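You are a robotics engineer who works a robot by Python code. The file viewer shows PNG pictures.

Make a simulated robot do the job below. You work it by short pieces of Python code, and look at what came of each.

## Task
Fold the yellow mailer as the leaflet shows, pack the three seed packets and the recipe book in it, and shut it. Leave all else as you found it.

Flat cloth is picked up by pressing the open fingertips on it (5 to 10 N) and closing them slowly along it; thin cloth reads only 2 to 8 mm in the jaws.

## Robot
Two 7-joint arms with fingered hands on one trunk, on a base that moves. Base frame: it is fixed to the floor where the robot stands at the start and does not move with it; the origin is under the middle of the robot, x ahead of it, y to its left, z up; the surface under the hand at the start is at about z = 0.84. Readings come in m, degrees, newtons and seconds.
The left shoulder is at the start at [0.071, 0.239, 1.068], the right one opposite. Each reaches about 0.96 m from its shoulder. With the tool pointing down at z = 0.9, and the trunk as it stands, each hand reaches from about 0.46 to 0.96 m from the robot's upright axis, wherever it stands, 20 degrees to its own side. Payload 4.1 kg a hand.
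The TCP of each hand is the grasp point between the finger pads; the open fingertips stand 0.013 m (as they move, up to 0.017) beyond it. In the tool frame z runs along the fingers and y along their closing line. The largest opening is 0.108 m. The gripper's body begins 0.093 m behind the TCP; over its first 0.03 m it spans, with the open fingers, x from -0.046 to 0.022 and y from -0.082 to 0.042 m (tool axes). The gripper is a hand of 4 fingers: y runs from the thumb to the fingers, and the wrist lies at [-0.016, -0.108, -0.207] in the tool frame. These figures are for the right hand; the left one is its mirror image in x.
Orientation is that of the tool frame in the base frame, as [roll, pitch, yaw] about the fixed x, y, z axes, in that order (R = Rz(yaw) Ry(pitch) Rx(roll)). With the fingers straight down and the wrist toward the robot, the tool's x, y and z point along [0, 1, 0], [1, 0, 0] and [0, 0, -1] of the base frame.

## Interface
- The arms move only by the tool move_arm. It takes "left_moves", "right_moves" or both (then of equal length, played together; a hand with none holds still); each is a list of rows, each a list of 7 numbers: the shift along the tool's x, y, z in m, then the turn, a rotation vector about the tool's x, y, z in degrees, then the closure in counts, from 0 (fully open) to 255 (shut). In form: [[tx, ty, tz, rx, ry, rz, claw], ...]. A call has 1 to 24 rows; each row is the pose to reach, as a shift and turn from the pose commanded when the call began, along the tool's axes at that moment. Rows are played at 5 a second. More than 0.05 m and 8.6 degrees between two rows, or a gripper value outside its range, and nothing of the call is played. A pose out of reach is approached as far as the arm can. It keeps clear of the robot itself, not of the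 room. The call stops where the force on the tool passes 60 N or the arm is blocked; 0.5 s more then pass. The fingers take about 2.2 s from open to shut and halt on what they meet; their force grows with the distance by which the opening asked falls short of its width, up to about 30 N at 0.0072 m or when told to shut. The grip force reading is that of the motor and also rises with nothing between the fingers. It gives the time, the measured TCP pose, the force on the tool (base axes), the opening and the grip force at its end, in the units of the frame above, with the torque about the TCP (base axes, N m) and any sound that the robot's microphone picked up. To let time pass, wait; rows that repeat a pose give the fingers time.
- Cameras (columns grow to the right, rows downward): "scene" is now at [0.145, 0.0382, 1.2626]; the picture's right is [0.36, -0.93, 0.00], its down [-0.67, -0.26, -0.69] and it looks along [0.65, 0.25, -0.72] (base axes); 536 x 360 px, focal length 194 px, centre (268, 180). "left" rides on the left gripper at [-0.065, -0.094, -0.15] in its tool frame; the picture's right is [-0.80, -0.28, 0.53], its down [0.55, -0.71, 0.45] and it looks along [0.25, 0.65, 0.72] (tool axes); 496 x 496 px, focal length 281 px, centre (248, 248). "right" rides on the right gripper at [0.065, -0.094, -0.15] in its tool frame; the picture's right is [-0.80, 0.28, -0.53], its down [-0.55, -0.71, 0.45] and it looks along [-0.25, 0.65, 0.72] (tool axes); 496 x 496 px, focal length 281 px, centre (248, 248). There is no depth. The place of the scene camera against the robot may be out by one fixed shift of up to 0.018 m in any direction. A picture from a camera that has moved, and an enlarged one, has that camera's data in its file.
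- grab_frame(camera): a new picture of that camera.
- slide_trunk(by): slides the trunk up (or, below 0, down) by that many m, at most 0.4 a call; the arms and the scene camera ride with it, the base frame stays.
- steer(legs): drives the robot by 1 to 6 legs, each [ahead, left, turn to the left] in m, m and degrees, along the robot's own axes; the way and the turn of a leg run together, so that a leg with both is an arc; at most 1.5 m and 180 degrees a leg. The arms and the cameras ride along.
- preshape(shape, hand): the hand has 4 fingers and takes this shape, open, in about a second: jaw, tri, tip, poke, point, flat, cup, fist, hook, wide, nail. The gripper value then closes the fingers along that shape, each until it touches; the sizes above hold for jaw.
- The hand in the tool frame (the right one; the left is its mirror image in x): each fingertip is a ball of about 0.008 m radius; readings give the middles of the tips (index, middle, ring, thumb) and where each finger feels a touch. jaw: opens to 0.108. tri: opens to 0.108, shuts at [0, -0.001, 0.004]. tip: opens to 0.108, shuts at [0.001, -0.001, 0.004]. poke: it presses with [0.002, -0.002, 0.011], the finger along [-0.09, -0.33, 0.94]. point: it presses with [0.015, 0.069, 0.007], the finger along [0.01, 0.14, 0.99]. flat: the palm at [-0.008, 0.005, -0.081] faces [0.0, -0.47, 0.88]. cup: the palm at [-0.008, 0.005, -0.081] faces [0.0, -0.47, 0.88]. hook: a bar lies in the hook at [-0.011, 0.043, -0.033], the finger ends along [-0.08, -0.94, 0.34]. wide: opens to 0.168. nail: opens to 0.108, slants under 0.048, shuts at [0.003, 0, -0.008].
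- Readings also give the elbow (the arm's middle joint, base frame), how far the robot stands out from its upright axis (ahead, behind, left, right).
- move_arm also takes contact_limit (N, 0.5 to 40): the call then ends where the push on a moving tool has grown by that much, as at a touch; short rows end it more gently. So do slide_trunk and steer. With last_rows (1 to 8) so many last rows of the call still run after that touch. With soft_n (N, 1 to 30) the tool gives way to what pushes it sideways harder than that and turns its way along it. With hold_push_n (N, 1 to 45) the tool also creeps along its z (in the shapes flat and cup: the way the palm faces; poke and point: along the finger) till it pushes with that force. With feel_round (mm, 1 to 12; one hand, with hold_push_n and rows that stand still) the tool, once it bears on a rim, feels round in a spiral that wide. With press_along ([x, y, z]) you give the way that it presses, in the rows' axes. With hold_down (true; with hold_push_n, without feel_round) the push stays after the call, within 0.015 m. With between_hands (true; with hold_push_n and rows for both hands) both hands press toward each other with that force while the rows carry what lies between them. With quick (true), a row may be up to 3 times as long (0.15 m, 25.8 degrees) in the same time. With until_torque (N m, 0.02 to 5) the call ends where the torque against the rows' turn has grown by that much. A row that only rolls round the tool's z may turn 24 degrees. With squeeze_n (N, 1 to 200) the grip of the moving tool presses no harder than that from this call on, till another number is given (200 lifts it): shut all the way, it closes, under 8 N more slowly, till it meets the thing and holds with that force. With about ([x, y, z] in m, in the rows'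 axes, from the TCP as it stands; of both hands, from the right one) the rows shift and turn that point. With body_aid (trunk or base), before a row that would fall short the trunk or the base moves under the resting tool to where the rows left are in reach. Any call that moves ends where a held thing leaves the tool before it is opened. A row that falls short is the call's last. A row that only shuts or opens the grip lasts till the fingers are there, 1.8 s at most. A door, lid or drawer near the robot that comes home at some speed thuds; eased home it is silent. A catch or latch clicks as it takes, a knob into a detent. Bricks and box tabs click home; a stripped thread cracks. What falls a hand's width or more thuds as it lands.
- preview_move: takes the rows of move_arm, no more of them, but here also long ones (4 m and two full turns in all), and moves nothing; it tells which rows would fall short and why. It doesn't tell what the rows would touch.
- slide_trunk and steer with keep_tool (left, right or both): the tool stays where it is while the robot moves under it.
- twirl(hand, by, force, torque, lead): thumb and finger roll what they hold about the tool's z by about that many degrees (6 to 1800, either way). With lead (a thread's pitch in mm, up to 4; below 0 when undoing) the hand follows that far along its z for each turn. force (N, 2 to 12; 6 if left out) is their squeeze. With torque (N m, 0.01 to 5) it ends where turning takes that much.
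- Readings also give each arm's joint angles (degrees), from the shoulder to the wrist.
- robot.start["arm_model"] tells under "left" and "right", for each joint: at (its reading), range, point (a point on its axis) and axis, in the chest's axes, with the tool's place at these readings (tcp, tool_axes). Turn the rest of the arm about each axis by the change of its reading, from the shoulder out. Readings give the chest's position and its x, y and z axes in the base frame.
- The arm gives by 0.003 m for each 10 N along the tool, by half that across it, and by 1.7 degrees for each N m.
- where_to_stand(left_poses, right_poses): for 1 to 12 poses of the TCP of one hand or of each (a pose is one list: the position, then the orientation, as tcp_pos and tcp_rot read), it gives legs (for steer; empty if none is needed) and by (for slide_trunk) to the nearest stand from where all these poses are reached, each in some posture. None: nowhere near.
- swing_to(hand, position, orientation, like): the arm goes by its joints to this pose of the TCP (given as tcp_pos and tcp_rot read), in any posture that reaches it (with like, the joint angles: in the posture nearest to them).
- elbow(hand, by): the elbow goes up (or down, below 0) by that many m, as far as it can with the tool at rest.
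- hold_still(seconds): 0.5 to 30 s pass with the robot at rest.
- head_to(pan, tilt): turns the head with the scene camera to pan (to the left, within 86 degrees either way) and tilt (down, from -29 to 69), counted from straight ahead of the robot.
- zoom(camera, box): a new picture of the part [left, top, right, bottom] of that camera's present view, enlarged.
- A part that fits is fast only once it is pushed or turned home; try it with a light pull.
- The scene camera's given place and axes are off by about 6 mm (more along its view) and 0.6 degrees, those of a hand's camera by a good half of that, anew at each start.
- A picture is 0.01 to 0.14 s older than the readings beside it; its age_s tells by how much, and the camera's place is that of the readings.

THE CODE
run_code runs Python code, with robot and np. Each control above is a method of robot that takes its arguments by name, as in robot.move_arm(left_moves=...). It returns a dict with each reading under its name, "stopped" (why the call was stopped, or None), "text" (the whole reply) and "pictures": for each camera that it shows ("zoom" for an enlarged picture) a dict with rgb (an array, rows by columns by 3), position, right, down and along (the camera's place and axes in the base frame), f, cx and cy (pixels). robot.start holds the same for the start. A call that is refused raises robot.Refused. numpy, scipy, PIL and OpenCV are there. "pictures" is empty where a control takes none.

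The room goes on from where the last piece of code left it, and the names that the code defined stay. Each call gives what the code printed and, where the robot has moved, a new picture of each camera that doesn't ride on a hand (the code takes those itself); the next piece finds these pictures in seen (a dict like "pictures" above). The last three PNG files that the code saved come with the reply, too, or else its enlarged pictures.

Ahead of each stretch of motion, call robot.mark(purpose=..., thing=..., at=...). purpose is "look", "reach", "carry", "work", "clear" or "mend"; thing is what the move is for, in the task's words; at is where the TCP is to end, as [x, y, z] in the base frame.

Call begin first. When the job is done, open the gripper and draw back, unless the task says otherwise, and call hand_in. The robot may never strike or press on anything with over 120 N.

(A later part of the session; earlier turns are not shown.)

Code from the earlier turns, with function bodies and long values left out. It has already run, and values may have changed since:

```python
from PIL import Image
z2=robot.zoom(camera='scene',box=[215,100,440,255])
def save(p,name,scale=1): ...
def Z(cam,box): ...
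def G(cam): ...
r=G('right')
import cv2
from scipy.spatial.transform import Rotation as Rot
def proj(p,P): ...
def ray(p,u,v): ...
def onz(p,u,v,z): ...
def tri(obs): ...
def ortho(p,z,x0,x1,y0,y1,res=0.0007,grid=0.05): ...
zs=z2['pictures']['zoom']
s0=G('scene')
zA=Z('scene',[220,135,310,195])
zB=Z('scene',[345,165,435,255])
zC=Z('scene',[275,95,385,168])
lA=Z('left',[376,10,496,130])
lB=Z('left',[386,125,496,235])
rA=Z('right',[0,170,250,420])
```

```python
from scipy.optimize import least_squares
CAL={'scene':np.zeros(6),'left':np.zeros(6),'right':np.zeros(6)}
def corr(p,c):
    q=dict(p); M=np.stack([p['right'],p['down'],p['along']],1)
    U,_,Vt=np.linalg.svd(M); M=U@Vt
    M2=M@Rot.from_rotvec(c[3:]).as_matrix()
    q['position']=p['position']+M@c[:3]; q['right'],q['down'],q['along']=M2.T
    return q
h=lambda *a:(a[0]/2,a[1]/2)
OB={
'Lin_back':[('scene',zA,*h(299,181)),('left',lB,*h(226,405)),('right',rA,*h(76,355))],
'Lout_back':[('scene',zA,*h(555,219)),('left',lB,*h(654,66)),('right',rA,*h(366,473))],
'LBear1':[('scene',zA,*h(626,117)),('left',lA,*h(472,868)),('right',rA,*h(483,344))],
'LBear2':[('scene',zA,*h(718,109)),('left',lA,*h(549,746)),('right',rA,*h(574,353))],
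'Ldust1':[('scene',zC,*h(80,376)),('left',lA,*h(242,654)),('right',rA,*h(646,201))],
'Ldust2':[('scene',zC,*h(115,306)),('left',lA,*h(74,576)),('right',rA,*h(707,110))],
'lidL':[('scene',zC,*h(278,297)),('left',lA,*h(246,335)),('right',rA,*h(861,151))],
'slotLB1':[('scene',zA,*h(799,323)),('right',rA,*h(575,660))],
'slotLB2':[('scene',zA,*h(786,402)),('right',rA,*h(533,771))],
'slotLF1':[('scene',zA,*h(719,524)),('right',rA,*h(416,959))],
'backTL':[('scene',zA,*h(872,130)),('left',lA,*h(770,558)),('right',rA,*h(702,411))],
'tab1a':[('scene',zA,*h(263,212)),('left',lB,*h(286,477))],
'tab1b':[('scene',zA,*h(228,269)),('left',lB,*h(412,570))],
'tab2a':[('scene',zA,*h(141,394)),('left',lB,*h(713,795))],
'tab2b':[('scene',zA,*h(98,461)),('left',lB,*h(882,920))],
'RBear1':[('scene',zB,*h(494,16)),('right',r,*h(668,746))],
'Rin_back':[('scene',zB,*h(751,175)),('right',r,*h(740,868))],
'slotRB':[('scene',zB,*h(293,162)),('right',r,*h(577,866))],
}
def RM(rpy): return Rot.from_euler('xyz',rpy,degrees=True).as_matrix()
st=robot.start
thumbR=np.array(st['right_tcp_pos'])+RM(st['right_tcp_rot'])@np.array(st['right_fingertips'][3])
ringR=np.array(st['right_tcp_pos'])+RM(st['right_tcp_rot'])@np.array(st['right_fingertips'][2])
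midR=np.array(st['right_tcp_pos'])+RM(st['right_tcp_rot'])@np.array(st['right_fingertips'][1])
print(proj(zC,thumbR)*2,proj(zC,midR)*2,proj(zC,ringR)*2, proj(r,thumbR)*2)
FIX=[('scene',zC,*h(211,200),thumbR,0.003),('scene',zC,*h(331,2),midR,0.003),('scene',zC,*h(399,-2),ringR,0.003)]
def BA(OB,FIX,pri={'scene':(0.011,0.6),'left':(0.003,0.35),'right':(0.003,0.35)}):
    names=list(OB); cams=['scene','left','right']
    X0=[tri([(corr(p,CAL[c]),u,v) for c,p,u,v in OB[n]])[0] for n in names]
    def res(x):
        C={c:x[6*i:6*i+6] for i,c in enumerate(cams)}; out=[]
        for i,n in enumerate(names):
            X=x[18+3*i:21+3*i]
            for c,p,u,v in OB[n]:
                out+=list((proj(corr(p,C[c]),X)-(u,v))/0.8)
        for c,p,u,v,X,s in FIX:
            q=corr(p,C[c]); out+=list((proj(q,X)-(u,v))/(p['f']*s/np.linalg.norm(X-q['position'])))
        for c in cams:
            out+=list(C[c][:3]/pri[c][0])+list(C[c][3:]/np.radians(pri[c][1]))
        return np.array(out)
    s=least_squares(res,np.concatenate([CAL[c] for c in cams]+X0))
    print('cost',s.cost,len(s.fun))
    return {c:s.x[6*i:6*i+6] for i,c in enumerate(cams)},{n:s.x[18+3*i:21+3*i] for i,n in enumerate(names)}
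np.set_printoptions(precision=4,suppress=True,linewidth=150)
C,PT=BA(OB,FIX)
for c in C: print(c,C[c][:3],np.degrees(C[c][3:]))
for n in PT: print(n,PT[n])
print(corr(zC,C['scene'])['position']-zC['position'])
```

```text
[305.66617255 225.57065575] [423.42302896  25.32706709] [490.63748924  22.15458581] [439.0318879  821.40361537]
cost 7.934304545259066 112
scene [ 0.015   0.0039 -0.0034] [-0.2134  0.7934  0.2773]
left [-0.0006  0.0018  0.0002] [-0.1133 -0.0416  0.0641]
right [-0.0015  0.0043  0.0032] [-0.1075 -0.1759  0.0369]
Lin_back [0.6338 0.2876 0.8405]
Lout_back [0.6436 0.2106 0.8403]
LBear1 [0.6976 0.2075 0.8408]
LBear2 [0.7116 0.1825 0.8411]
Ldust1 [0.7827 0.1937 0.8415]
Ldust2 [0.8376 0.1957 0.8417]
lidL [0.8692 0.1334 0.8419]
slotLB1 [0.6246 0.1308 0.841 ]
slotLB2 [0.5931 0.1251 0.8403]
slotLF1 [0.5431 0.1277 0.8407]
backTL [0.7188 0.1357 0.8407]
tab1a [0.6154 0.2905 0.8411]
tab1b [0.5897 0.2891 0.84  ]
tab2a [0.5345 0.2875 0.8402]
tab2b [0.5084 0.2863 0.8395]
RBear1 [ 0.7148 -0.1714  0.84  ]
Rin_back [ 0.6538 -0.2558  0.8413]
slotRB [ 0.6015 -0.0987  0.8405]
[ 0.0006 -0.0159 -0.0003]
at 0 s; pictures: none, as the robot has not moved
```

```python
CAL.update(C)
def Zc(cam,box): return corr(Z(cam,box),CAL[cam])
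def Gc(cam): return corr(G(cam),CAL[cam])
A_=corr(zA,CAL['scene']);B_=corr(zB,CAL['scene']);C_=corr(zC,CAL['scene']);S_=corr(zs,CAL['scene'])
zt=0.8405
pts={}
def m(n,p,u,v,z=zt,s=2):
    pts[n]=onz(p,u/s,v/s,z); return pts[n]
m('baseLF',A_,648,677);m('baseLB',A_,808,277);m('baseRB',B_,308,70);m('baseRF',B_,306,386)
m('frontRtop',B_,302,582);m('RFear_a',B_,475,617);m('RFear_b',B_,565,603);m('RFear_c',B_,549,465);m('RFear_d',B_,534,452)
m('Rout_f',B_,561,454);m('Rout_b',B_,517,111);m('Rsp_f',B_,580,448);m('Rsp_b',B_,541,125);m('Rin_f',B_,837,506);m('Rin_b',B_,751,175)
m('Rtab1a',B_,771,209);m('Rtab1b',B_,785,266);m('Rtab2a',B_,819,391);m('Rtab2b',B_,837,460)
m('RsBa',B_,287,100);m('RsBb',B_,300,162);m('RsFa',B_,285,260);m('RsFb',B_,299,334)
m('Lin_f',A_,79,508);m('Lin_b',A_,299,181);m('Lout_f',A_,350,599);m('Lout_b',A_,555,219)
m('LsBa',A_,799,323);m('LsBb',A_,786,402);m('LsFa',A_,719,524);m('LsFb',A_,701,618)
m('backTL',C_,176,499);m('backTR',C_,838,630);m('lidLn',C_,200,495);m('lidRn',C_,814,618);m('lidLf',C_,278,297);m('lidRf',C_,817,391)
m('tuckL0',C_,293,298);m('tuckR0',C_,805,387);m('tuckL1',C_,350,231);m('tuckR1',C_,760,295)
m('Rdust2',C_,994,462);m('Rdust1',C_,1002,546);m('Ldust1',C_,80,376);m('Ldust2',C_,115,306)
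m('tabRF',B_,729,667,0.838);m('tabR1',B_,598,0,0.838);m('tabF1',B_,545,611,0.838)
for n in pts: print(n,pts[n])
d=(pts['baseRB']-pts['baseLB'])+(pts['baseRF']-pts['baseLF'])+(pts['Rin_f']-pts['Lin_f'])+(pts['Rin_b']-pts['Lin_b'])
ang=np.arctan2(d[0],-d[1]); print('ang',np.degrees(ang))
ex=np.array([np.cos(ang),np.sin(ang),0]); ey=np.array([-np.sin(ang),np.cos(ang),0]); ez=np.array([0,0,1.])
O=(pts['baseLF']+pts['baseLB']+pts['baseRB']+pts['baseRF'])/4; print(O)
for n in pts: print(n,np.round(1000*np.array([(pts[n]-O)@ex,(pts[n]-O)@ey]),1))
Image.fromarray(ortho(S_,zt,0.35,1.0,-0.35,0.35,res=0.0006)).save('o1.png')
zf=Zc('scene',[235,185,325,245]); save(zf,'a.png',2)
zl=Zc('scene',[105,105,175,155]); save(zl,'b.png',2)
```

```text
baseLF [0.4888 0.1278 0.8405]
baseLB [0.645  0.1342 0.8405]
baseRB [ 0.6544 -0.1019  0.8405]
baseRF [ 0.4996 -0.1068  0.8405]
frontRtop [ 0.427  -0.1084  0.8405]
RFear_a [ 0.4333 -0.1558  0.8405]
RFear_b [ 0.4473 -0.1805  0.8405]
RFear_c [ 0.4957 -0.179   0.8405]
RFear_d [ 0.4992 -0.1749  0.8405]
Rout_f [ 0.5014 -0.1828  0.8405]
Rout_b [ 0.6594 -0.1773  0.8405]
Rsp_f [ 0.5059 -0.1886  0.8405]
Rsp_b [ 0.6547 -0.1854  0.8405]
Rin_f [ 0.5115 -0.2608  0.8405]
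Rin_b [ 0.6547 -0.2562  0.8405]
Rtab1a [ 0.6388 -0.2605  0.8405]
Rtab1b [ 0.6112 -0.261   0.8405]
Rtab2a [ 0.5569 -0.263   0.8405]
Rtab2b [ 0.5298 -0.2638  0.8405]
RsBa [ 0.6342 -0.095   0.8405]
RsBb [ 0.6023 -0.101   0.8405]
RsFa [ 0.5519 -0.098   0.8405]
RsFb [ 0.5205 -0.1038  0.8405]
Lin_f [0.4904 0.2819 0.8405]
Lin_b [0.6334 0.2874 0.8405]
Lout_f [0.4864 0.2045 0.8405]
Lout_b [0.6438 0.2104 0.8405]
LsBa [0.6251 0.131  0.8405]
LsBb [0.593  0.125  0.8405]
LsFa [0.5433 0.1277 0.8405]
LsFb [0.5112 0.1219 0.8405]
backTL [0.7181 0.1362 0.8405]
backTR [ 0.7276 -0.0976  0.8405]
lidLn [0.7238 0.1285 0.8405]
lidRn [ 0.7314 -0.0895  0.8405]
lidLf [0.8718 0.1338 0.8405]
lidRf [ 0.88   -0.0839  0.8405]
tuckL0 [0.8733 0.1277 0.8405]
tuckR0 [ 0.8813 -0.0792  0.8405]
tuckL1 [0.9382 0.1168 0.8405]
tuckR1 [ 0.948  -0.0577  0.8405]
Rdust2 [ 0.8536 -0.1496  0.8405]
Rdust1 [ 0.7987 -0.1516  0.8405]
Ldust1 [0.7839 0.1941 0.8405]
Ldust2 [0.8399 0.1962 0.8405]
tabRF [ 0.4444 -0.2242  0.838 ]
tabR1 [ 0.7436 -0.2129  0.838 ]
tabF1 [ 0.4442 -0.176   0.838 ]
ang 2.301258064010742
[0.572  0.0133 0.8405]
baseLF [-78.5 117.7]
baseLB [ 77.9 117.9]
baseRB [  77.7 -118.4]
baseRF [ -77.1 -117.2]
frontRtop [-149.7 -115.8]
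RFear_a [-145.3 -163.4]
RFear_b [-132.4 -188.7]
RFear_c [ -83.9 -189.1]
RFear_d [ -80.3 -185.2]
Rout_f [ -78.4 -193.1]
Rout_b [  79.7 -194. ]
Rsp_f [ -74.1 -199.1]
Rsp_b [  74.7 -201.9]
Rin_f [ -71.4 -271.5]
Rin_b [  71.8 -272.6]
Rtab1a [  55.8 -276.3]
Rtab1b [  28.2 -275.7]
Rtab2a [ -26.1 -275.6]
Rtab2b [ -53.2 -275.2]
RsBa [  57.8 -110.7]
RsBb [  25.7 -115.4]
RsFa [ -24.5 -110.4]
RsFb [ -56.1 -115. ]
Lin_f [-70.7 271.6]
Lin_b [ 72.4 271.3]
Lout_f [-77.8 194.5]
Lout_b [ 79.7 194. ]
LsBa [ 57.8 115.4]
LsBb [ 25.5 110.7]
LsFa [-24.1 115.4]
LsFb [-56.3 110.9]
backTL [151.  116.9]
backTR [ 151.  -117.1]
lidLn [156.3 109. ]
lidRn [ 155.2 -109.2]
lidLf [304.5 108.4]
lidRf [ 303.9 -109.5]
tuckL0 [305.7 102.2]
tuckR0 [ 305.3 -104.9]
tuckL1 [370.1  88.7]
tuckR1 [372.9 -86. ]
Rdust2 [ 274.9 -174.1]
Rdust1 [ 219.9 -173.9]
Ldust1 [219.  172.1]
Ldust2 [275. 172.]
tabRF [-137.  -232.2]
tabR1 [ 162.4 -233. ]
tabF1 [-135.2 -184.1]
at 0 s; pictures: o1.png, a.png, b.png
```

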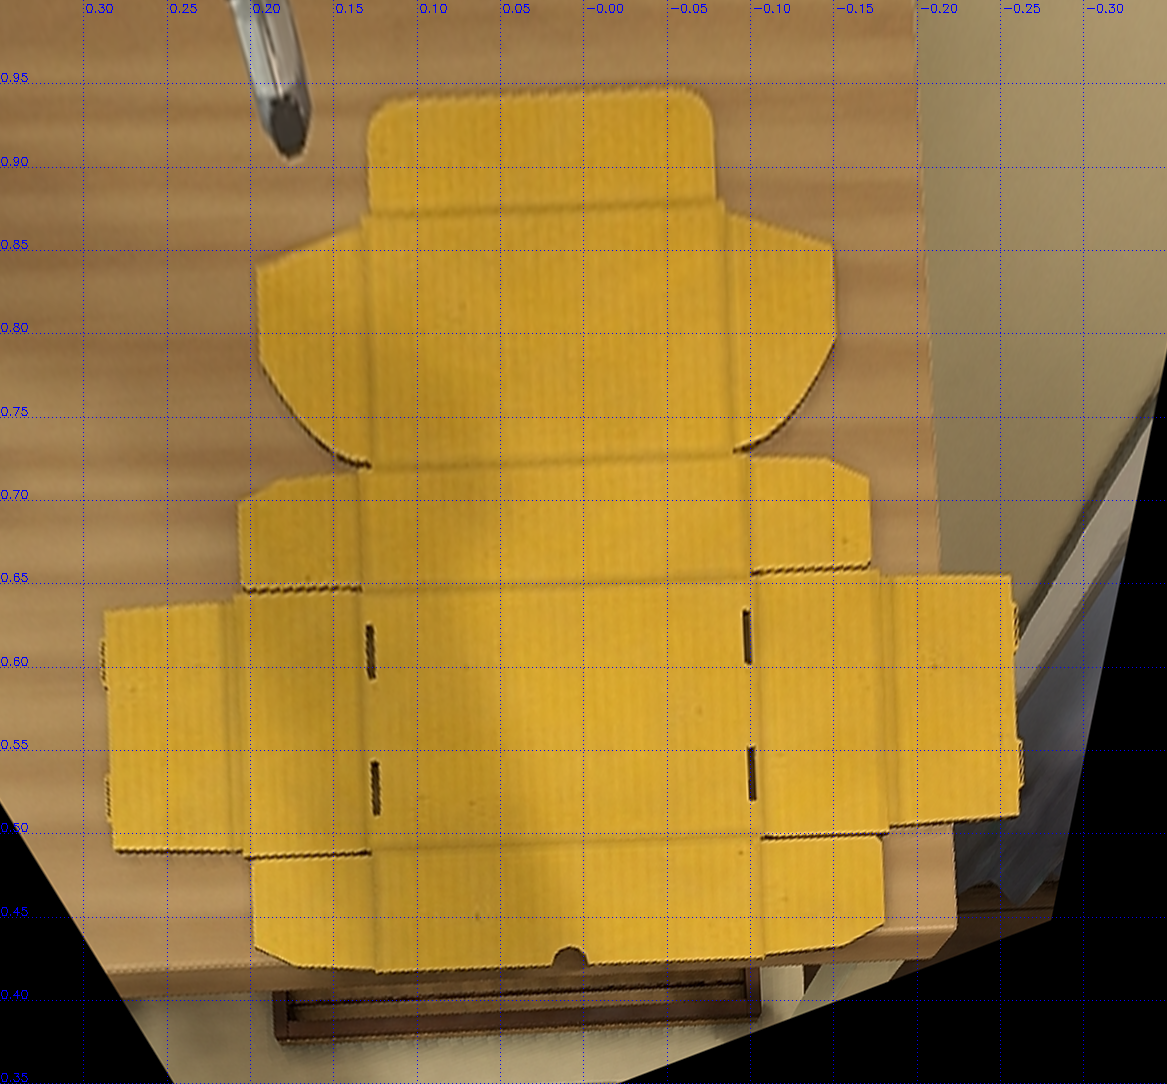

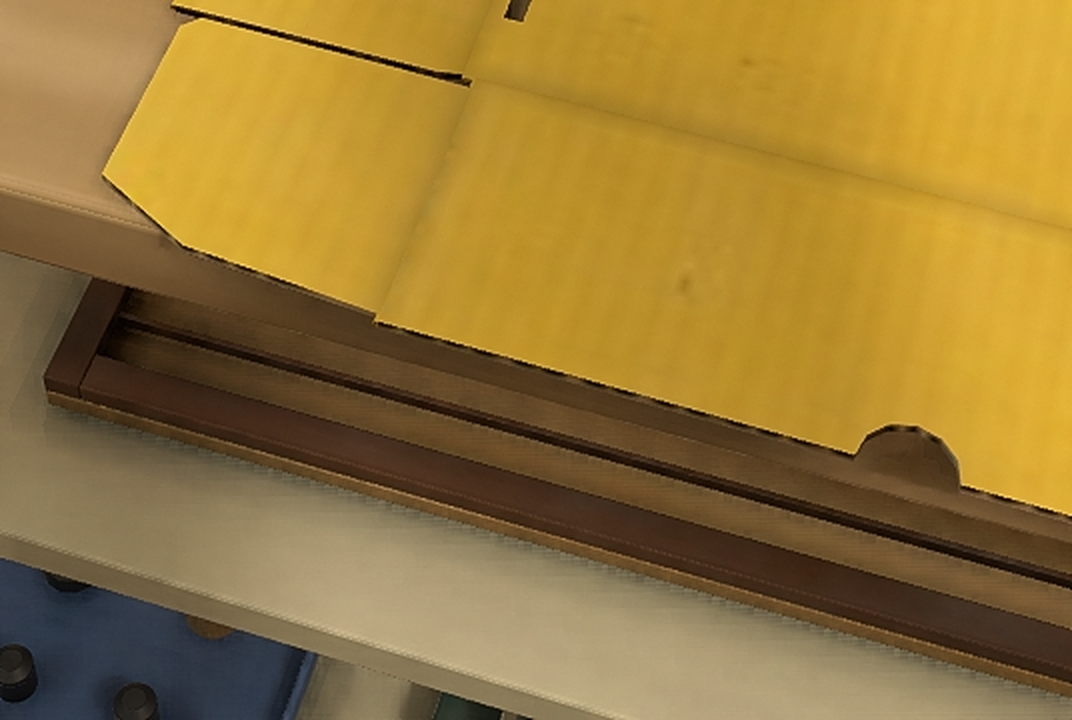

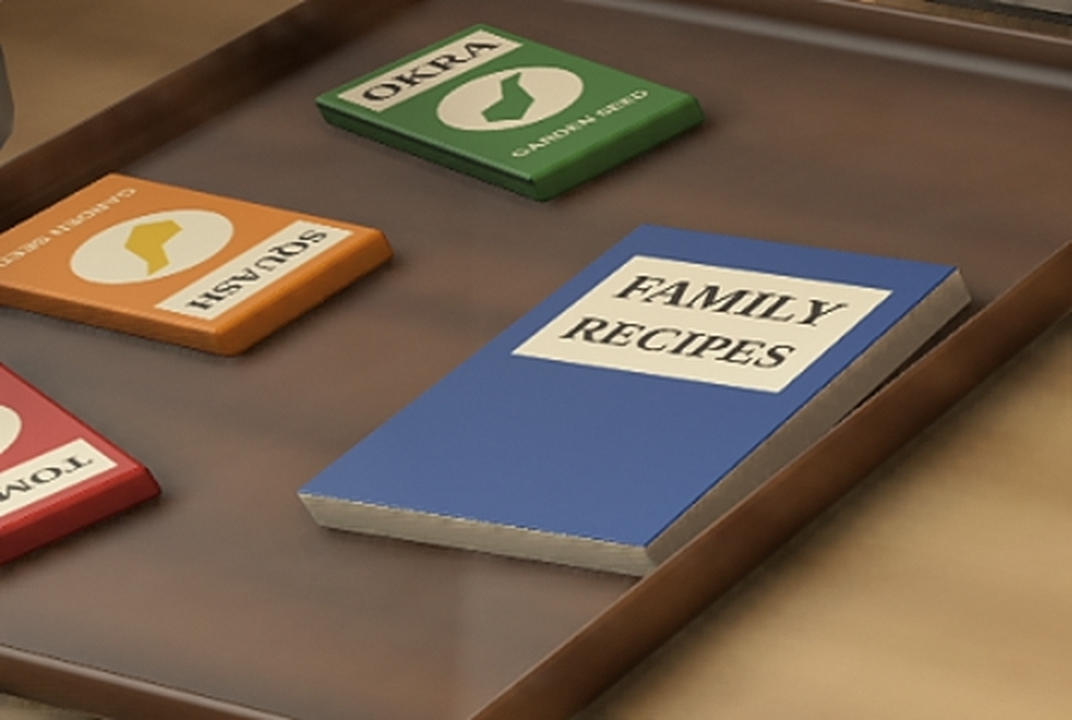

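```python
from scipy.spatial.transform import Slerp
BOX={'O':O.copy(),'ang':ang}
def axes():
    a=BOX['ang']; return np.array([np.cos(a),np.sin(a),0]),np.array([-np.sin(a),np.cos(a),0])
def W(u,v,h):  # mm in box frame (h over the floor's top) -> base
    e1,e2=axes(); return BOX['O']+(u*e1+v*e2+h*ez)/1000
def UVH(P):
    e1,e2=axes(); d=np.asarray(P)-BOX['O']; return 1000*np.stack([d@e1,d@e2,d@ez],-1)
R0=np.array([[0,1,0],[1,0,0],[0,0,-1.]]).T
def rz(d): return Rot.from_euler('z',d,degrees=True).as_matrix()
def ry(d): return Rot.from_euler('y',d,degrees=True).as_matrix()
def rx(d): return Rot.from_euler('x',d,degrees=True).as_matrix()
def ORI(yaw=0,pitch=0,roll=0):
    # yaw: heading of thumb->finger line vs box u; pitch>0: fingers point forward; roll>0: fingers point to the left
    return rz(yaw+np.degrees(BOX['ang']))@ry(-pitch)@rx(roll)@R0
def rpy(R): return Rot.from_matrix(R).as_euler('xyz',degrees=True)
S=dict(robot.start)
def upd(res):
    global S
    for k,v in res.items():
        if k!='pictures': S[k]=v
    return res
def pose(hd): return np.array(S[hd+'_tcp_pos'],float),RM(S[hd+'_tcp_rot'])
def tips(hd):
    p,R=pose(hd); return p+np.array(S[hd+'_fingertips'])@R.T
AM=robot.start['arm_model']
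def FK(hd,q):
    a=AM[hd]; T=np.eye(3); t=np.zeros(3); P=[]
    for i in range(7):
        ax=np.array(a['axis'][i]); ax/=np.linalg.norm(ax); pt=np.array(a['point'][i])
        P.append(T@pt+t)
        Ri=Rot.from_rotvec(ax*np.radians(q[i]-a['at'][i])).as_matrix()
        t=T@(pt-Ri@pt)+t; T=T@Ri
    return T@np.array(a['tcp'])+t, T@np.array(a['tool_axes']).T, P
for hd in ('left','right'):
    print(FK(hd,AM[hd]['at'])[:2])
    q=np.array(AM[hd]['at']); 
    for i in range(7):
        q2=q.copy(); q2[i]+=1
def rows_from(p0,R_0,poses):
    out=[]
    for p,R,c in poses:
        out.append([*map(float,R_0.T@(p-p0)),*map(float,Rot.from_matrix(R_0.T@R).as_rotvec(degrees=True)),float(np.clip(c,0,255))])
    return out
def prev(**kw):
    a={hd+'_moves':rows_from(*pose(hd),kw[hd]) for hd in kw}
    try: return robot.preview_move(**a)['text']
    except robot.Refused as e: return 'REFUSED '+str(e)
print(prev(right=[(W(-150,-50,40),ORI(35,30),140),(W(-130,-50,0),ORI(35,30),140),(W(-60,-50,70),ORI(20,10),140)]))
print(prev(left=[(W(10,75,40),ORI(-60,0),255),(W(10,75,0),ORI(-60,0),255),(W(150,120,80),ORI(0,0),140),(W(272,121,0),ORI(0,0),140),(W(200,121,150),ORI(0,0),140),(W(-30,121,200),ORI(0,0),140)]))
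print(robot.where_to_stand(left_poses=[[*W(272,121,0),*rpy(ORI(0,0))],[*W(10,75,0),*rpy(ORI(-60,0))],[*W(0,250,0),*rpy(ORI(-90,0))]],right_poses=[[*W(-130,-50,0),*rpy(ORI(35,30))],[*W(-80,-50,0),*rpy(ORI(0,0))],[*W(0,-250,0),*rpy(ORI(90,30))]])['text'])
```

```text
(array([ 0.4468,  0.4944, -0.0051]), array([[-0.0002,  1.    ,  0.0059],
       [ 1.    ,  0.0002,  0.0042],
       [ 0.0042,  0.0059, -1.    ]]))
(array([ 0.6046,  0.1058, -0.0146]), array([[ 0.    ,  1.    ,  0.0059],
       [ 1.    ,  0.    ,  0.0036],
       [ 0.0036,  0.0059, -1.    ]]))
right hand would fall short: row 1, 2 (row 1: joint 4 at its end (1 is at the shoulder); short by 0.06 m and 10.0 degrees; another posture of the arm reaches the last pose; with body_aid the robot looks for a place from which the rows are in reach)
right fingertips at the last pose, as now bent (base frame): [[0.567, -0.009, 0.918], [0.575, -0.026, 0.918], [0.581, -0.043, 0.922], [0.461, -0.069, 0.898]]
left hand would fall short: row 3, 4, 5, 6 (row 3: the arm would meet the other arm; short by 0.06 m and 21.0 degrees; another posture of the arm reaches the last pose; with body_aid the robot looks for a place from which the rows are in reach)
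left fingertips at the last pose, as now bent (base frame): [[0.596, 0.126, 1.038], [0.595, 0.145, 1.038], [0.595, 0.163, 1.042], [0.473, 0.137, 1.04]]
legs: [[0.075, -0.15, 0.0]]
by: 0.0
at 0 s; pictures: scene
```

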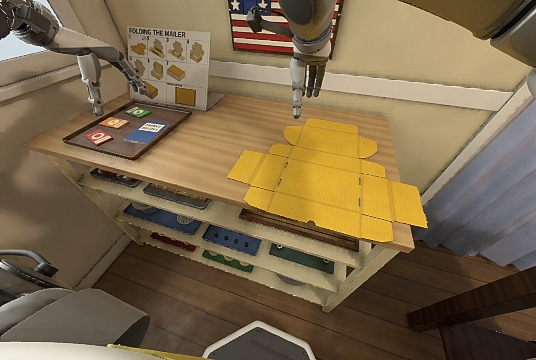

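```python
def IK(hd,p,R,q0,chest,w=1e-3,iters=60):
    a=AM[hd]; lo=np.array(a['range'])[:,0]; hi=np.array(a['range'])[:,1]; q=np.clip(np.array(q0,float),lo,hi)
    pt=np.asarray(p)-chest
    axs=[np.array(x)/np.linalg.norm(x) for x in a['axis']]; pts_=[np.array(x) for x in a['point']]
    def rod(k,t):
        K=np.array([[0,-k[2],k[1]],[k[2],0,-k[0]],[-k[1],k[0],0]]); return np.eye(3)+np.sin(t)*K+(1-np.cos(t))*K@K
    for it in range(iters):
        T=np.eye(3); t=np.zeros(3); P=[];A=[]
        for i in range(7):
            P.append(T@pts_[i]+t); A.append(T@axs[i]); Ri=rod(axs[i],np.radians(q[i]-a['at'][i])); t=T@(pts_[i]-Ri@pts_[i])+t; T=T@Ri
        x=T@np.array(a['tcp'])+t; Rc=T@np.array(a['tool_axes']).T
        e=np.concatenate([pt-x,0.2*Rot.from_matrix(R@Rc.T).as_rotvec()])
        if np.linalg.norm(e)<2e-4: break
        J=np.array([np.concatenate([np.cross(A[i],x-P[i]),0.2*A[i]]) for i in range(7)]).T
        dq=J.T@np.linalg.solve(J@J.T+w*np.eye(6),e)
        blk=((q<=lo+1e-6)&(dq<0))|((q>=hi-1e-6)&(dq>0))
        if blk.any():
            J[:,blk]=0; dq=J.T@np.linalg.solve(J@J.T+w*np.eye(6),e)
        s=min(1,0.4/np.abs(dq).max()); q=np.clip(q+np.degrees(dq*s),lo,hi)
    return q,np.linalg.norm(e),P[3]+chest,min((q-lo).min(),(hi-q).min())
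rng=np.random.default_rng(0)
def best(hd,p,R,chest,n=14):
    out=[]; a=AM[hd]; lo=np.array(a['range'])[:,0]; hi=np.array(a['range'])[:,1]
    for k in range(n):
        q0=np.array(S[hd+'_joint angles'])+ (rng.normal(0,35,7) if k else 0)
        q,e,el,mg=IK(hd,p,R,q0,chest)
        if e<1e-3: out.append((mg,q,el))
    out.sort(key=lambda x:-x[0]); return out
tests=[('right',W(-130,-50,0),ORI(35,30),'front'),('right',W(-80,-50,0),ORI(0,0),'Rhold'),('right',W(0,-250,0),ORI(90,30),'Rside'),('right',W(0,-118,30),ORI(90,0),'Rroll'),
('left',W(10,75,0),ORI(-60,0),'Lhold'),('left',W(272,121,0),ORI(0,0),'Lback'),('left',W(0,250,0),ORI(-90,0),'Lside'),('left',W(0,118,30),ORI(-90,0),'Lroll'),('left',W(0,118,160),ORI(-90,0),'Lroll2')]
for dx,dz in [(0,0),(0,0.15),(0,0.25),(0.04,0.2)]:
    print('---',dx,dz)
    for hd,p,R,n in tests:
        o=best(hd,p,R,np.array([0.003+dx,0.003,1.0676+dz]),8)
        print(n,len(o),(round(o[0][0]),np.round(o[0][1]),np.round(o[0][2],2)) if o else None)
```

```text
--- 0 0
front 0 None
Rhold 8 (21, array([ 128.,   31., -124.,  123., -118.,   49.,  -54.]), array([ 0.39, -0.23,  1.33]))
Rside 8 (28, array([ 33.,  47., -17.,  75., -62.,  87., 102.]), array([ 0.29, -0.49,  0.87]))
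Rroll 8 (3, array([ 128.,   38., -144.,   96., -157.,  -38., -103.]), array([ 0.39, -0.28,  1.33]))
Lhold 3 (21, array([ 43.,  37., -31., 123.,  60., -87.,  11.]), array([0.35, 0.42, 0.87]))
Lback 8 (54, array([ 80.,  39., -79.,  74.,  57., -61.,  64.]), array([0.45, 0.36, 1.07]))
Lside 5 (32, array([ 40.,  62., -25., 112., 102., -81., -38.]), array([0.29, 0.54, 0.96]))
Lroll 5 (28, array([ 51.,  50., -34., 116.,  93., -80., -21.]), array([0.36, 0.48, 0.96]))
Lroll2 3 (31, array([ 66.,  55., -33., 113., 107., -84., -16.]), array([0.39, 0.48, 1.05]))
--- 0 0.15
front 6 (2, array([   3.,   36.,  -32.,  131., -162.,   43., -163.]), array([ 0.12, -0.45,  0.9 ]))
Rhold 8 (26, array([  99.,   29., -115.,  117., -138.,   66.,  -53.]), array([ 0.47, -0.26,  1.3 ]))
Rside 8 (13, array([  84.,   52., -131.,   67., -151.,  -67., -134.]), array([ 0.42, -0.44,  1.24]))
Rroll 8 (3, array([ 111.,   31., -144.,   88., -148.,  -32., -119.]), array([ 0.45, -0.27,  1.37]))
Lhold 6 (31, array([ 28.,  27., -33., 113.,  46., -79.,  -4.]), array([0.28, 0.38, 0.93]))
Lback 5 (50, array([ 62.,  27., -66.,  61.,  39., -56.,  58.]), array([0.43, 0.32, 1.08]))
Lside 3 (39, array([ 30.,  53., -30., 105.,  89., -76., -49.]), array([0.26, 0.52, 1.03]))
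Lroll 7 (34, array([ 38.,  42., -37., 110.,  79., -76., -32.]), array([0.32, 0.46, 1.01]))
Lroll2 5 (28, array([ 48.,  48., -32., 116.,  90., -82., -22.]), array([0.36, 0.47, 1.08]))
--- 0 0.25
front 5 (0, array([  -2.,   33.,  -35.,  116., -164.,   27., -169.]), array([ 0.08, -0.43,  0.99]))
Rhold 8 (18, array([  91.,   19., -123.,  107., -146.,   63.,  -45.]), array([ 0.47, -0.22,  1.33]))
Rside 8 (16, array([  72.,   41., -131.,   49., -148.,  -72., -138.]), array([ 0.42, -0.4 ,  1.25]))
Rroll 8 (0, array([  99.,   24., -147.,   77., -140.,  -33., -129.]), array([ 0.47, -0.25,  1.38]))
Lhold 5 (40, array([ 31.,  36., -52., 104.,  46., -55.,   1.]), array([0.29, 0.43, 1.06]))
Lback 4 (40, array([ 58.,  17., -64.,  42.,  34., -44.,  54.]), array([0.42, 0.27, 1.14]))
Lside 7 (48, array([ 29.,  50., -41.,  96.,  88., -65., -58.]), array([0.26, 0.51, 1.11]))
Lroll 7 (42, array([ 35.,  41., -46., 102.,  76., -65., -40.]), array([0.31, 0.45, 1.09]))
Lroll2 7 (32, array([ 40.,  44., -36., 112.,  82., -77., -29.]), array([0.33, 0.46, 1.13]))
--- 0.04 0.2
front 7 (12, array([-24.,   7., -34., 132.,  10., -43., -16.]), array([-0.02, -0.26,  0.91]))
Rhold 8 (20, array([  95.,   21., -120.,  118., -144.,   70.,  -43.]), array([ 0.51, -0.23,  1.31]))
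Rside 8 (54, array([ 38.,  58., -71.,  71., -23.,  61.,  60.]), array([ 0.32, -0.53,  1.11]))
Rroll 8 (49, array([ 70.,  53., -98.,  91., -54.,  33., 110.]), array([ 0.44, -0.46,  1.23]))
Lhold 3 (27, array([ 29.,  40., -51., 117.,  43., -61.,   8.]), array([0.32, 0.45, 1.02]))
Lback 6 (48, array([ 52.,  25., -57.,  67.,  27., -60.,  58.]), array([0.44, 0.33, 1.07]))
Lside 5 (35, array([ 19.,  47., -24., 109.,  81., -78., -51.]), array([0.26, 0.5 , 1.03]))
Lroll 6 (29, array([ 32.,  44., -41., 115.,  74., -71., -32.]), array([0.33, 0.47, 1.04]))
Lroll2 8 (22, array([ 36.,  42., -26., 122.,  81., -87., -22.]), array([0.36, 0.46, 1.06]))
at 0 s; pictures: none, as the robot has not moved
```

```python
def brief(res,hds=('left','right')):
    print('t',res.get('t'),'stopped:',res.get('stopped'))
    for hd in hds:
        p,R=pose(hd)
        print(hd,'uvh',np.round(UVH(p),1),'rpy',S[hd+'_tcp_rot'],'F',S[hd+'_wrist_force'],'T',S[hd+'_torque'],'w',S[hd+'_width'],'g',S[hd+'_grasp_force'],'q',np.round(S[hd+'_joint angles']).astype(int).tolist())
        print('   tips',np.round(UVH(tips(hd)),1).tolist())
    known=('t:','left_tcp','right_tcp','left_wrist','right_wrist','left_torque','right_torque','left_width','right_width','left_grasp','right_grasp','left_shape','right_shape','left_fingertips','right_fingertips','left_joint','right_joint','left_elbow','right_elbow','trunk','robot x','stands','chest','head')
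    for ln in res.get('text','').split('\n'):
        if ln and not ln.startswith(known): print('  >',ln)
robot.mark(purpose='reach',thing='yellow mailer',at=list(map(float,W(-130,-45,20))))
res=upd(robot.slide_trunk(by=0.2,keep_tool='both')); brief(res)
res=upd(robot.preshape(shape='nail',hand='left'))
res=upd(robot.preshape(shape='nail',hand='right')); print(res['text'])
save(Gc('right'),'a.png',2); save(Gc('left'),'b.png',2)
```

```text
t 3.5 stopped: None
left uvh [-98.1 490.7 215.9] rpy [-179.9, 0.1, 90.1] F [0.2, 0.4, -0.9] T [0.02, -0.02, 0.0] w 0.1076 g 0.0 q [-12, 65, 23, 136, 61, -82, 29]
   tips [[-37.1, 480.0, 211.4], [-36.9, 498.6, 213.1], [-35.3, 516.2, 215.4], [-158.4, 500.5, 214.1]]
right uvh [ 43.   95.5 205.9] rpy [-179.8, 0.1, 90.0] F [0.0, -0.9, -0.2] T [0.02, 0.02, -0.04] w 0.1079 g 0.1 q [90, 23, -74, 88, -125, 84, -96]
   tips [[103.8, 102.3, 201.7], [104.8, 82.7, 201.8], [104.2, 65.3, 205.3], [-18.3, 91.1, 204.1]]
t: 5.3
left_tcp_pos: [0.4545, 0.4996, 1.0562]
left_tcp_rot: [-179.9, 0.1, 90.1]
left_wrist_force: [0.0, 0.8, 0.3]
left_torque: [0.0, -0.01, -0.01]
left_width: 0.1005
left_grasp_force: 0.1
left_shape: nail
left_fingertips: [[-0.0012, 0.0614, 0.003], [0.0095, -0.0042, -0.0508], [0.027, -0.009, -0.06], [0.0075, -0.0606, 0.0019]]
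left_joint angles: [-11.6, 64.8, 23.3, 135.5, 60.6, -82.6, 29.3]
left_elbow: [0.0429, 0.5892, 1.1164]
right_tcp_pos: [0.6114, 0.1094, 1.0485]
right_tcp_rot: [-179.8, 0.1, 90.0]
right_wrist_force: [0.2, -0.5, 0.6]
right_torque: [0.01, 0.0, -0.01]
right_width: 0.1038
right_grasp_force: 0.1
right_shape: nail
right_fingertips: [[0.0018, 0.0567, 0.0042], [-0.01, -0.0037, -0.0491], [-0.0271, -0.0076, -0.0561], [-0.0069, -0.0611, 0.002]]
right_joint angles: [90.6, 23.0, -74.2, 87.7, -124.6, 84.4, -95.5]
right_elbow: [0.4712, -0.2384, 1.3025]
trunk travel left (down, up): [-0.775, 0.165]
robot x, y, heading: [0.0019, -0.0004, -0.1]
stands out: [0.678, 0.289, 0.676, 0.316]
chest position: [0.0056, 0.0032, 1.266]
chest axes: [[1.0, 0.0, -0.0033], [0.0, 1.0, -0.0023], [0.0033, 0.0023, 1.0]]
head pan, tilt: [21.3, 45.8]
at 6 s; pictures: scene, a.png, b.png
```

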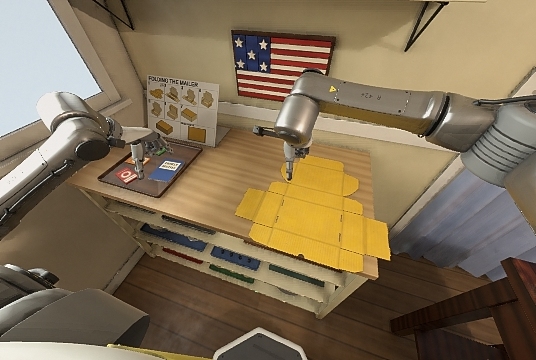

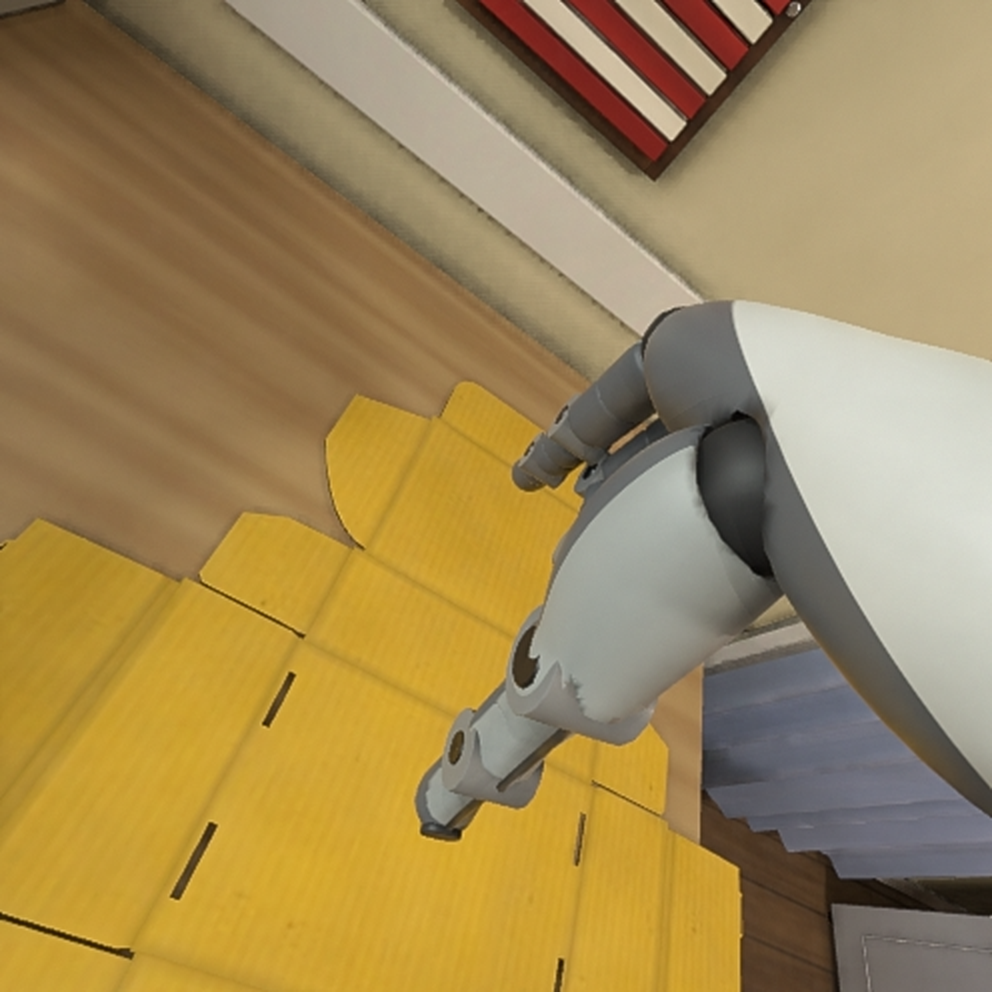

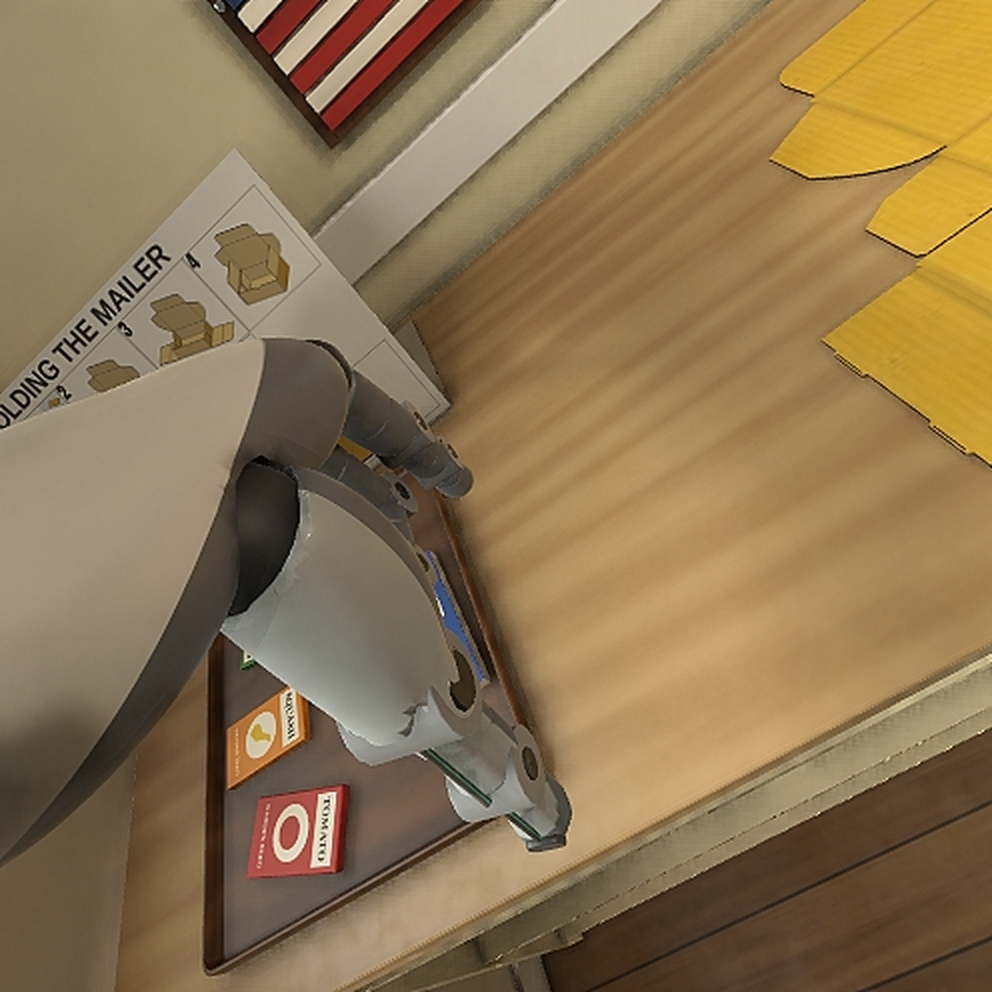

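```python
save(Zc('scene',[143,85,213,145]),'a.png',2)
save(Zc('scene',[100,120,190,185]),'b.png',2)
save(Zc('right',[190,330,290,430]),'c.png',1.5)
```

```text
at 9 s; pictures: a.png, b.png, c.png
```

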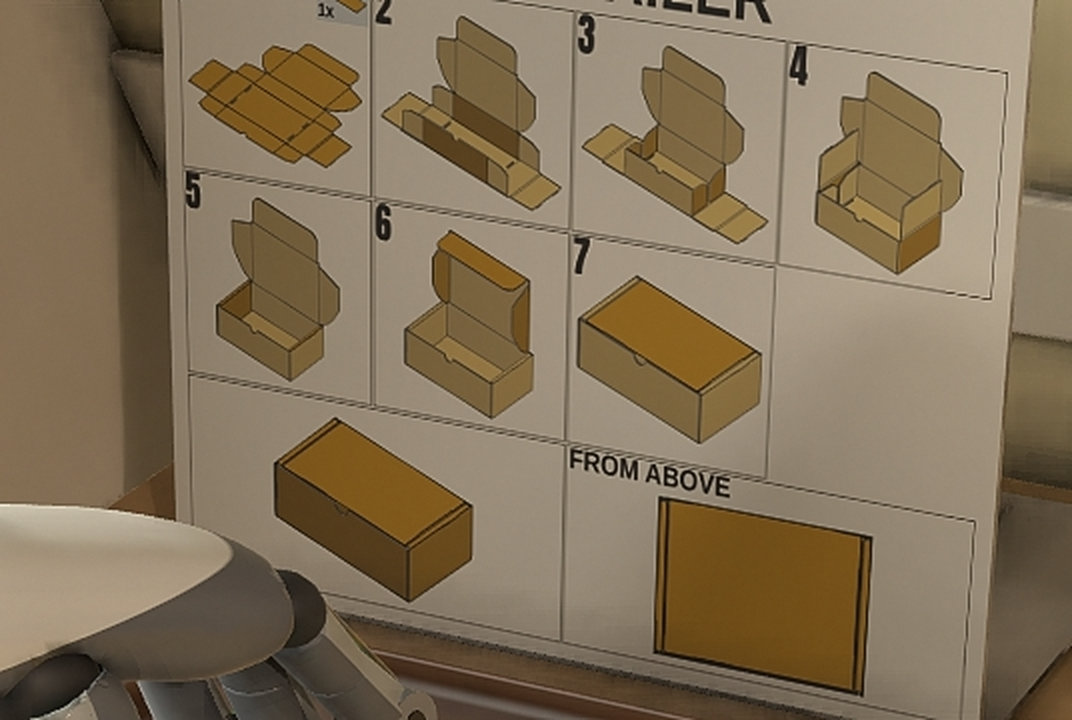

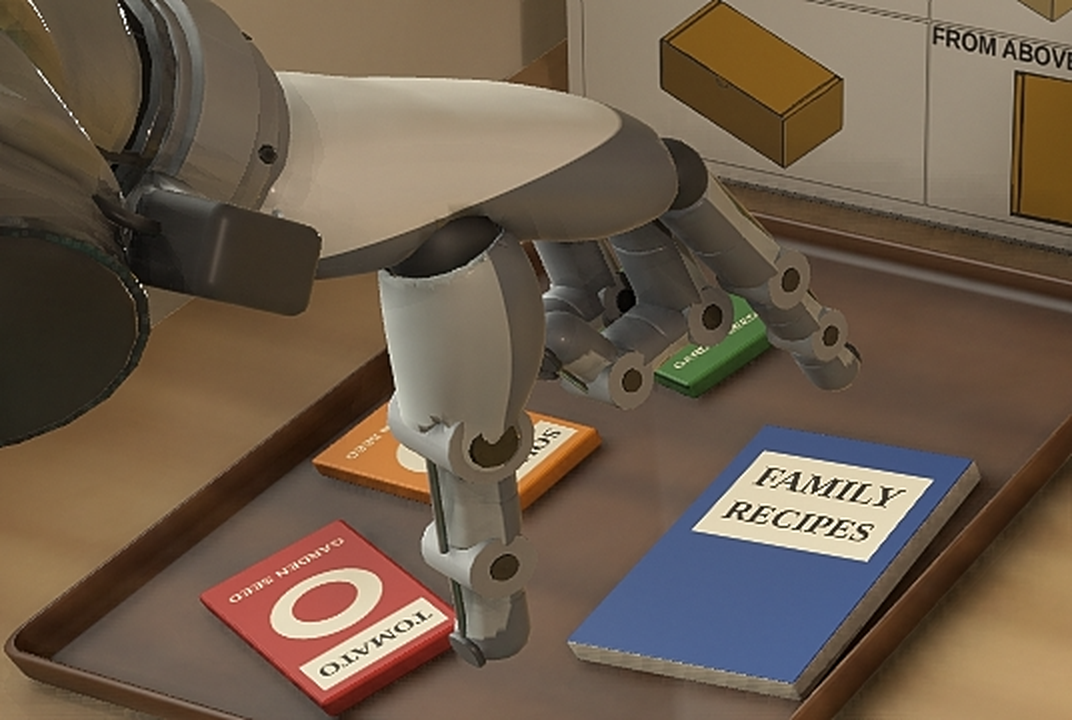

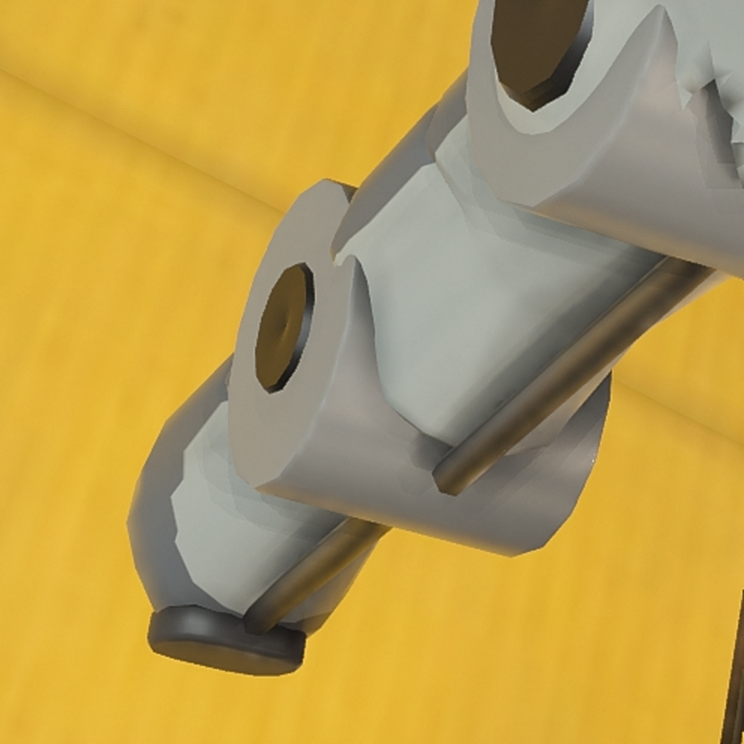

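```python
from scipy.interpolate import CubicSpline, PchipInterpolator
CL={'left':0.,'right':0.}
def cnt(wmm): return 255*(1-wmm/108.)
def dense(hd,wps,smooth=True,start=None):
    p0,R_0=start if start is not None else pose(hd)
    P=[p0]+[np.asarray(w[0],float) for w in wps]; Rs=[R_0]+[w[1] for w in wps]; Cs=[CL[hd]]+[w[2] for w in wps]
    d=[max(np.linalg.norm(P[i+1]-P[i])/0.045,Rot.from_matrix(Rs[i].T@Rs[i+1]).magnitude()/np.radians(8),1e-3) for i in range(len(P)-1)]
    s=np.concatenate([[0],np.cumsum(d)])
    fp=PchipInterpolator(s,np.array(P)) if smooth and len(P)>2 else (lambda t:np.array([np.interp(t,s,np.array(P)[:,k]) for k in range(3)]))
    sl=Slerp(s,Rot.from_matrix(np.array(Rs)))
    def f(a):
        t=float(np.clip(a,0,1))*s[-1]; t=min(t,s[-1]); return fp(t),sl(t).as_matrix(),float(np.interp(t,s,Cs))
    return f,s[-1]
def ease(a,k=0.5):
    return (1-k)*a+k*(0.5-0.5*np.cos(np.pi*a))
def okrows(start,ps):
    pp,RR=start
    for p,R,c in ps:
        if np.linalg.norm(p-pp)>0.0485 or Rot.from_matrix(RR.T@R).magnitude()>np.radians(8.4): return False
        pp,RR=p,R
    return True
def plan(n=None,smooth=True,k=0.4,**kw):
    F={hd:dense(hd,kw[hd],smooth) for hd in kw}
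    n=max(n or 1,int(np.ceil(max(F[hd][1] for hd in F)*0.9)))
    while True:
        out={hd:[F[hd][0](ease((i+1)/n,k)) for i in range(n)] for hd in F}
        if all(okrows(pose(hd),out[hd]) for hd in F): return out
        n+=1
DEFL=True
def cmdpose(hd):
    return pose(hd)
LOG=[]
def play(pl,show=True,**opt):
    n=len(next(iter(pl.values()))); i=0
    nch=int(np.ceil(n/24)); per=int(np.ceil(n/nch))
    while i<n:
        a={hd+'_moves':rows_from(*cmdpose(hd),pl[hd][i:i+per]) for hd in pl}
        res=upd(robot.move_arm(**a,**opt)); LOG.append(res['text'])
        for hd in pl: CL[hd]=pl[hd][min(i+per,n)-1][2]
        i+=per
        if res['stopped']: break
    if show: brief(res,tuple(pl))
    return res
def pv(pl):
    n=len(next(iter(pl.values())))
    idx=sorted(set(np.linspace(0,n-1,min(n,24)).round().astype(int)))
    print('rows',n); print(prev(**{hd:[pl[hd][i] for i in idx] for hd in pl}))
def mark(purpose,thing,at): robot.mark(purpose=purpose,thing=thing,at=[float(x) for x in at])
print(S['left_fingertips'],S['right_fingertips'])
RL=ORI(-75,0); RF=ORI(30,35)
pl=plan(left=[(W(10,170,90),ORI(-65,0),0),(W(25,110,20),RL,0)],right=[(W(-110,-20,110),ORI(20,22),cnt(45)),(W(-149,-45,11),RF,cnt(45))])
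pv(pl)
```

```text
[[-0.0012, 0.0614, 0.003], [0.0095, -0.0042, -0.0508], [0.027, -0.009, -0.06], [0.0075, -0.0606, 0.0019]] [[0.0018, 0.0567, 0.0042], [-0.01, -0.0037, -0.0491], [-0.0271, -0.0076, -0.0561], [-0.0069, -0.0611, 0.002]]
rows 12
right hand would fall short: row 9, 10, 11, 12 (row 9: the arm would meet the robot's body; short by 0.027 m and 4.0 degrees; another posture of the arm reaches the last pose; with body_aid the robot looks for a place from which the rows are in reach)
left fingertips at the last pose, as now bent (base frame): [[0.608, 0.065, 0.859], [0.599, 0.13, 0.913], [0.614, 0.139, 0.922], [0.579, 0.184, 0.86]]
right fingertips at the last pose, as now bent (base frame): [[0.466, -0.01, 0.88], [0.403, -0.063, 0.891], [0.405, -0.082, 0.896], [0.388, -0.069, 0.815]]
at 11 s; pictures: scene
```

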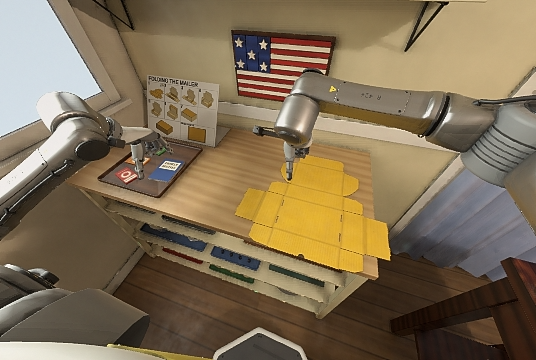

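```python
for yaw,pit,v in [(45,30,-60),(55,30,-70),(60,25,-70),(35,25,-70),(70,30,-70),(20,25,-70)]:
    RF=ORI(yaw,pit)
    th=W(-172,v,0); tcp=th-RF@np.array([0,-0.031,-0.008])
    th2=W(-148,v,-13); tcp2=th2-RF@np.array([0,-0.031,-0.008])
    pl=plan(left=[(W(10,170,90),ORI(-65,0),0),(W(25,110,20),RL,0)],right=[(tcp+np.array([0.03,0.02,0.1]),ORI(yaw*0.7,pit*0.6),cnt(45)),(tcp,RF,cnt(45)),(tcp2,RF,cnt(45))])
    print(yaw,pit,v); pv(pl)
```

```text
45 30 -60
rows 12
every row is in reach
left fingertips at the last pose, as now bent (base frame): [[0.608, 0.065, 0.859], [0.599, 0.13, 0.913], [0.614, 0.139, 0.922], [0.579, 0.184, 0.86]]
right fingertips at the last pose, as now bent (base frame): [[0.482, 0.009, 0.861], [0.435, -0.058, 0.878], [0.442, -0.075, 0.884], [0.418, -0.072, 0.804]]
55 30 -70
rows 12
every row is in reach
left fingertips at the last pose, as now bent (base frame): [[0.608, 0.065, 0.859], [0.599, 0.13, 0.913], [0.614, 0.139, 0.922], [0.579, 0.184, 0.86]]
right fingertips at the last pose, as now bent (base frame): [[0.471, 0.008, 0.861], [0.436, -0.066, 0.878], [0.446, -0.082, 0.884], [0.422, -0.083, 0.804]]
60 25 -70
rows 12
every row is in reach
left fingertips at the last pose, as now bent (base frame): [[0.608, 0.065, 0.859], [0.599, 0.13, 0.913], [0.614, 0.139, 0.922], [0.579, 0.184, 0.86]]
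right fingertips at the last pose, as now bent (base frame): [[0.466, 0.014, 0.853], [0.439, -0.061, 0.878], [0.45, -0.076, 0.884], [0.423, -0.086, 0.806]]
35 25 -70
rows 12
every row is in reach
left fingertips at the last pose, as now bent (base frame): [[0.608, 0.065, 0.859], [0.599, 0.13, 0.913], [0.614, 0.139, 0.922], [0.579, 0.184, 0.86]]
right fingertips at the last pose, as now bent (base frame): [[0.494, -0.01, 0.853], [0.438, -0.066, 0.878], [0.442, -0.084, 0.884], [0.413, -0.082, 0.806]]
70 30 -70
rows 13
every row is in reach
left fingertips at the last pose, as now bent (base frame): [[0.608, 0.065, 0.859], [0.599, 0.13, 0.913], [0.614, 0.139, 0.922], [0.579, 0.184, 0.86]]
right fingertips at the last pose, as now bent (base frame): [[0.451, 0.017, 0.861], [0.437, -0.063, 0.878], [0.451, -0.076, 0.884], [0.427, -0.084, 0.804]]
20 25 -70
rows 12
right hand would fall short: row 11, 12 (row 11: joint 3, 5 at its end (1 is at the shoulder); short by 0.019 m and 2.0 degrees; another posture of the arm reaches the last pose; with body_aid the robot looks for a place from which the rows are in reach)
left fingertips at the last pose, as now bent (base frame): [[0.608, 0.065, 0.859], [0.599, 0.13, 0.913], [0.614, 0.139, 0.922], [0.579, 0.184, 0.86]]
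right fingertips at the last pose, as now bent (base frame): [[0.505, -0.029, 0.853], [0.436, -0.069, 0.878], [0.436, -0.088, 0.884], [0.408, -0.077, 0.806]]
at 14 s; pictures: scene
```

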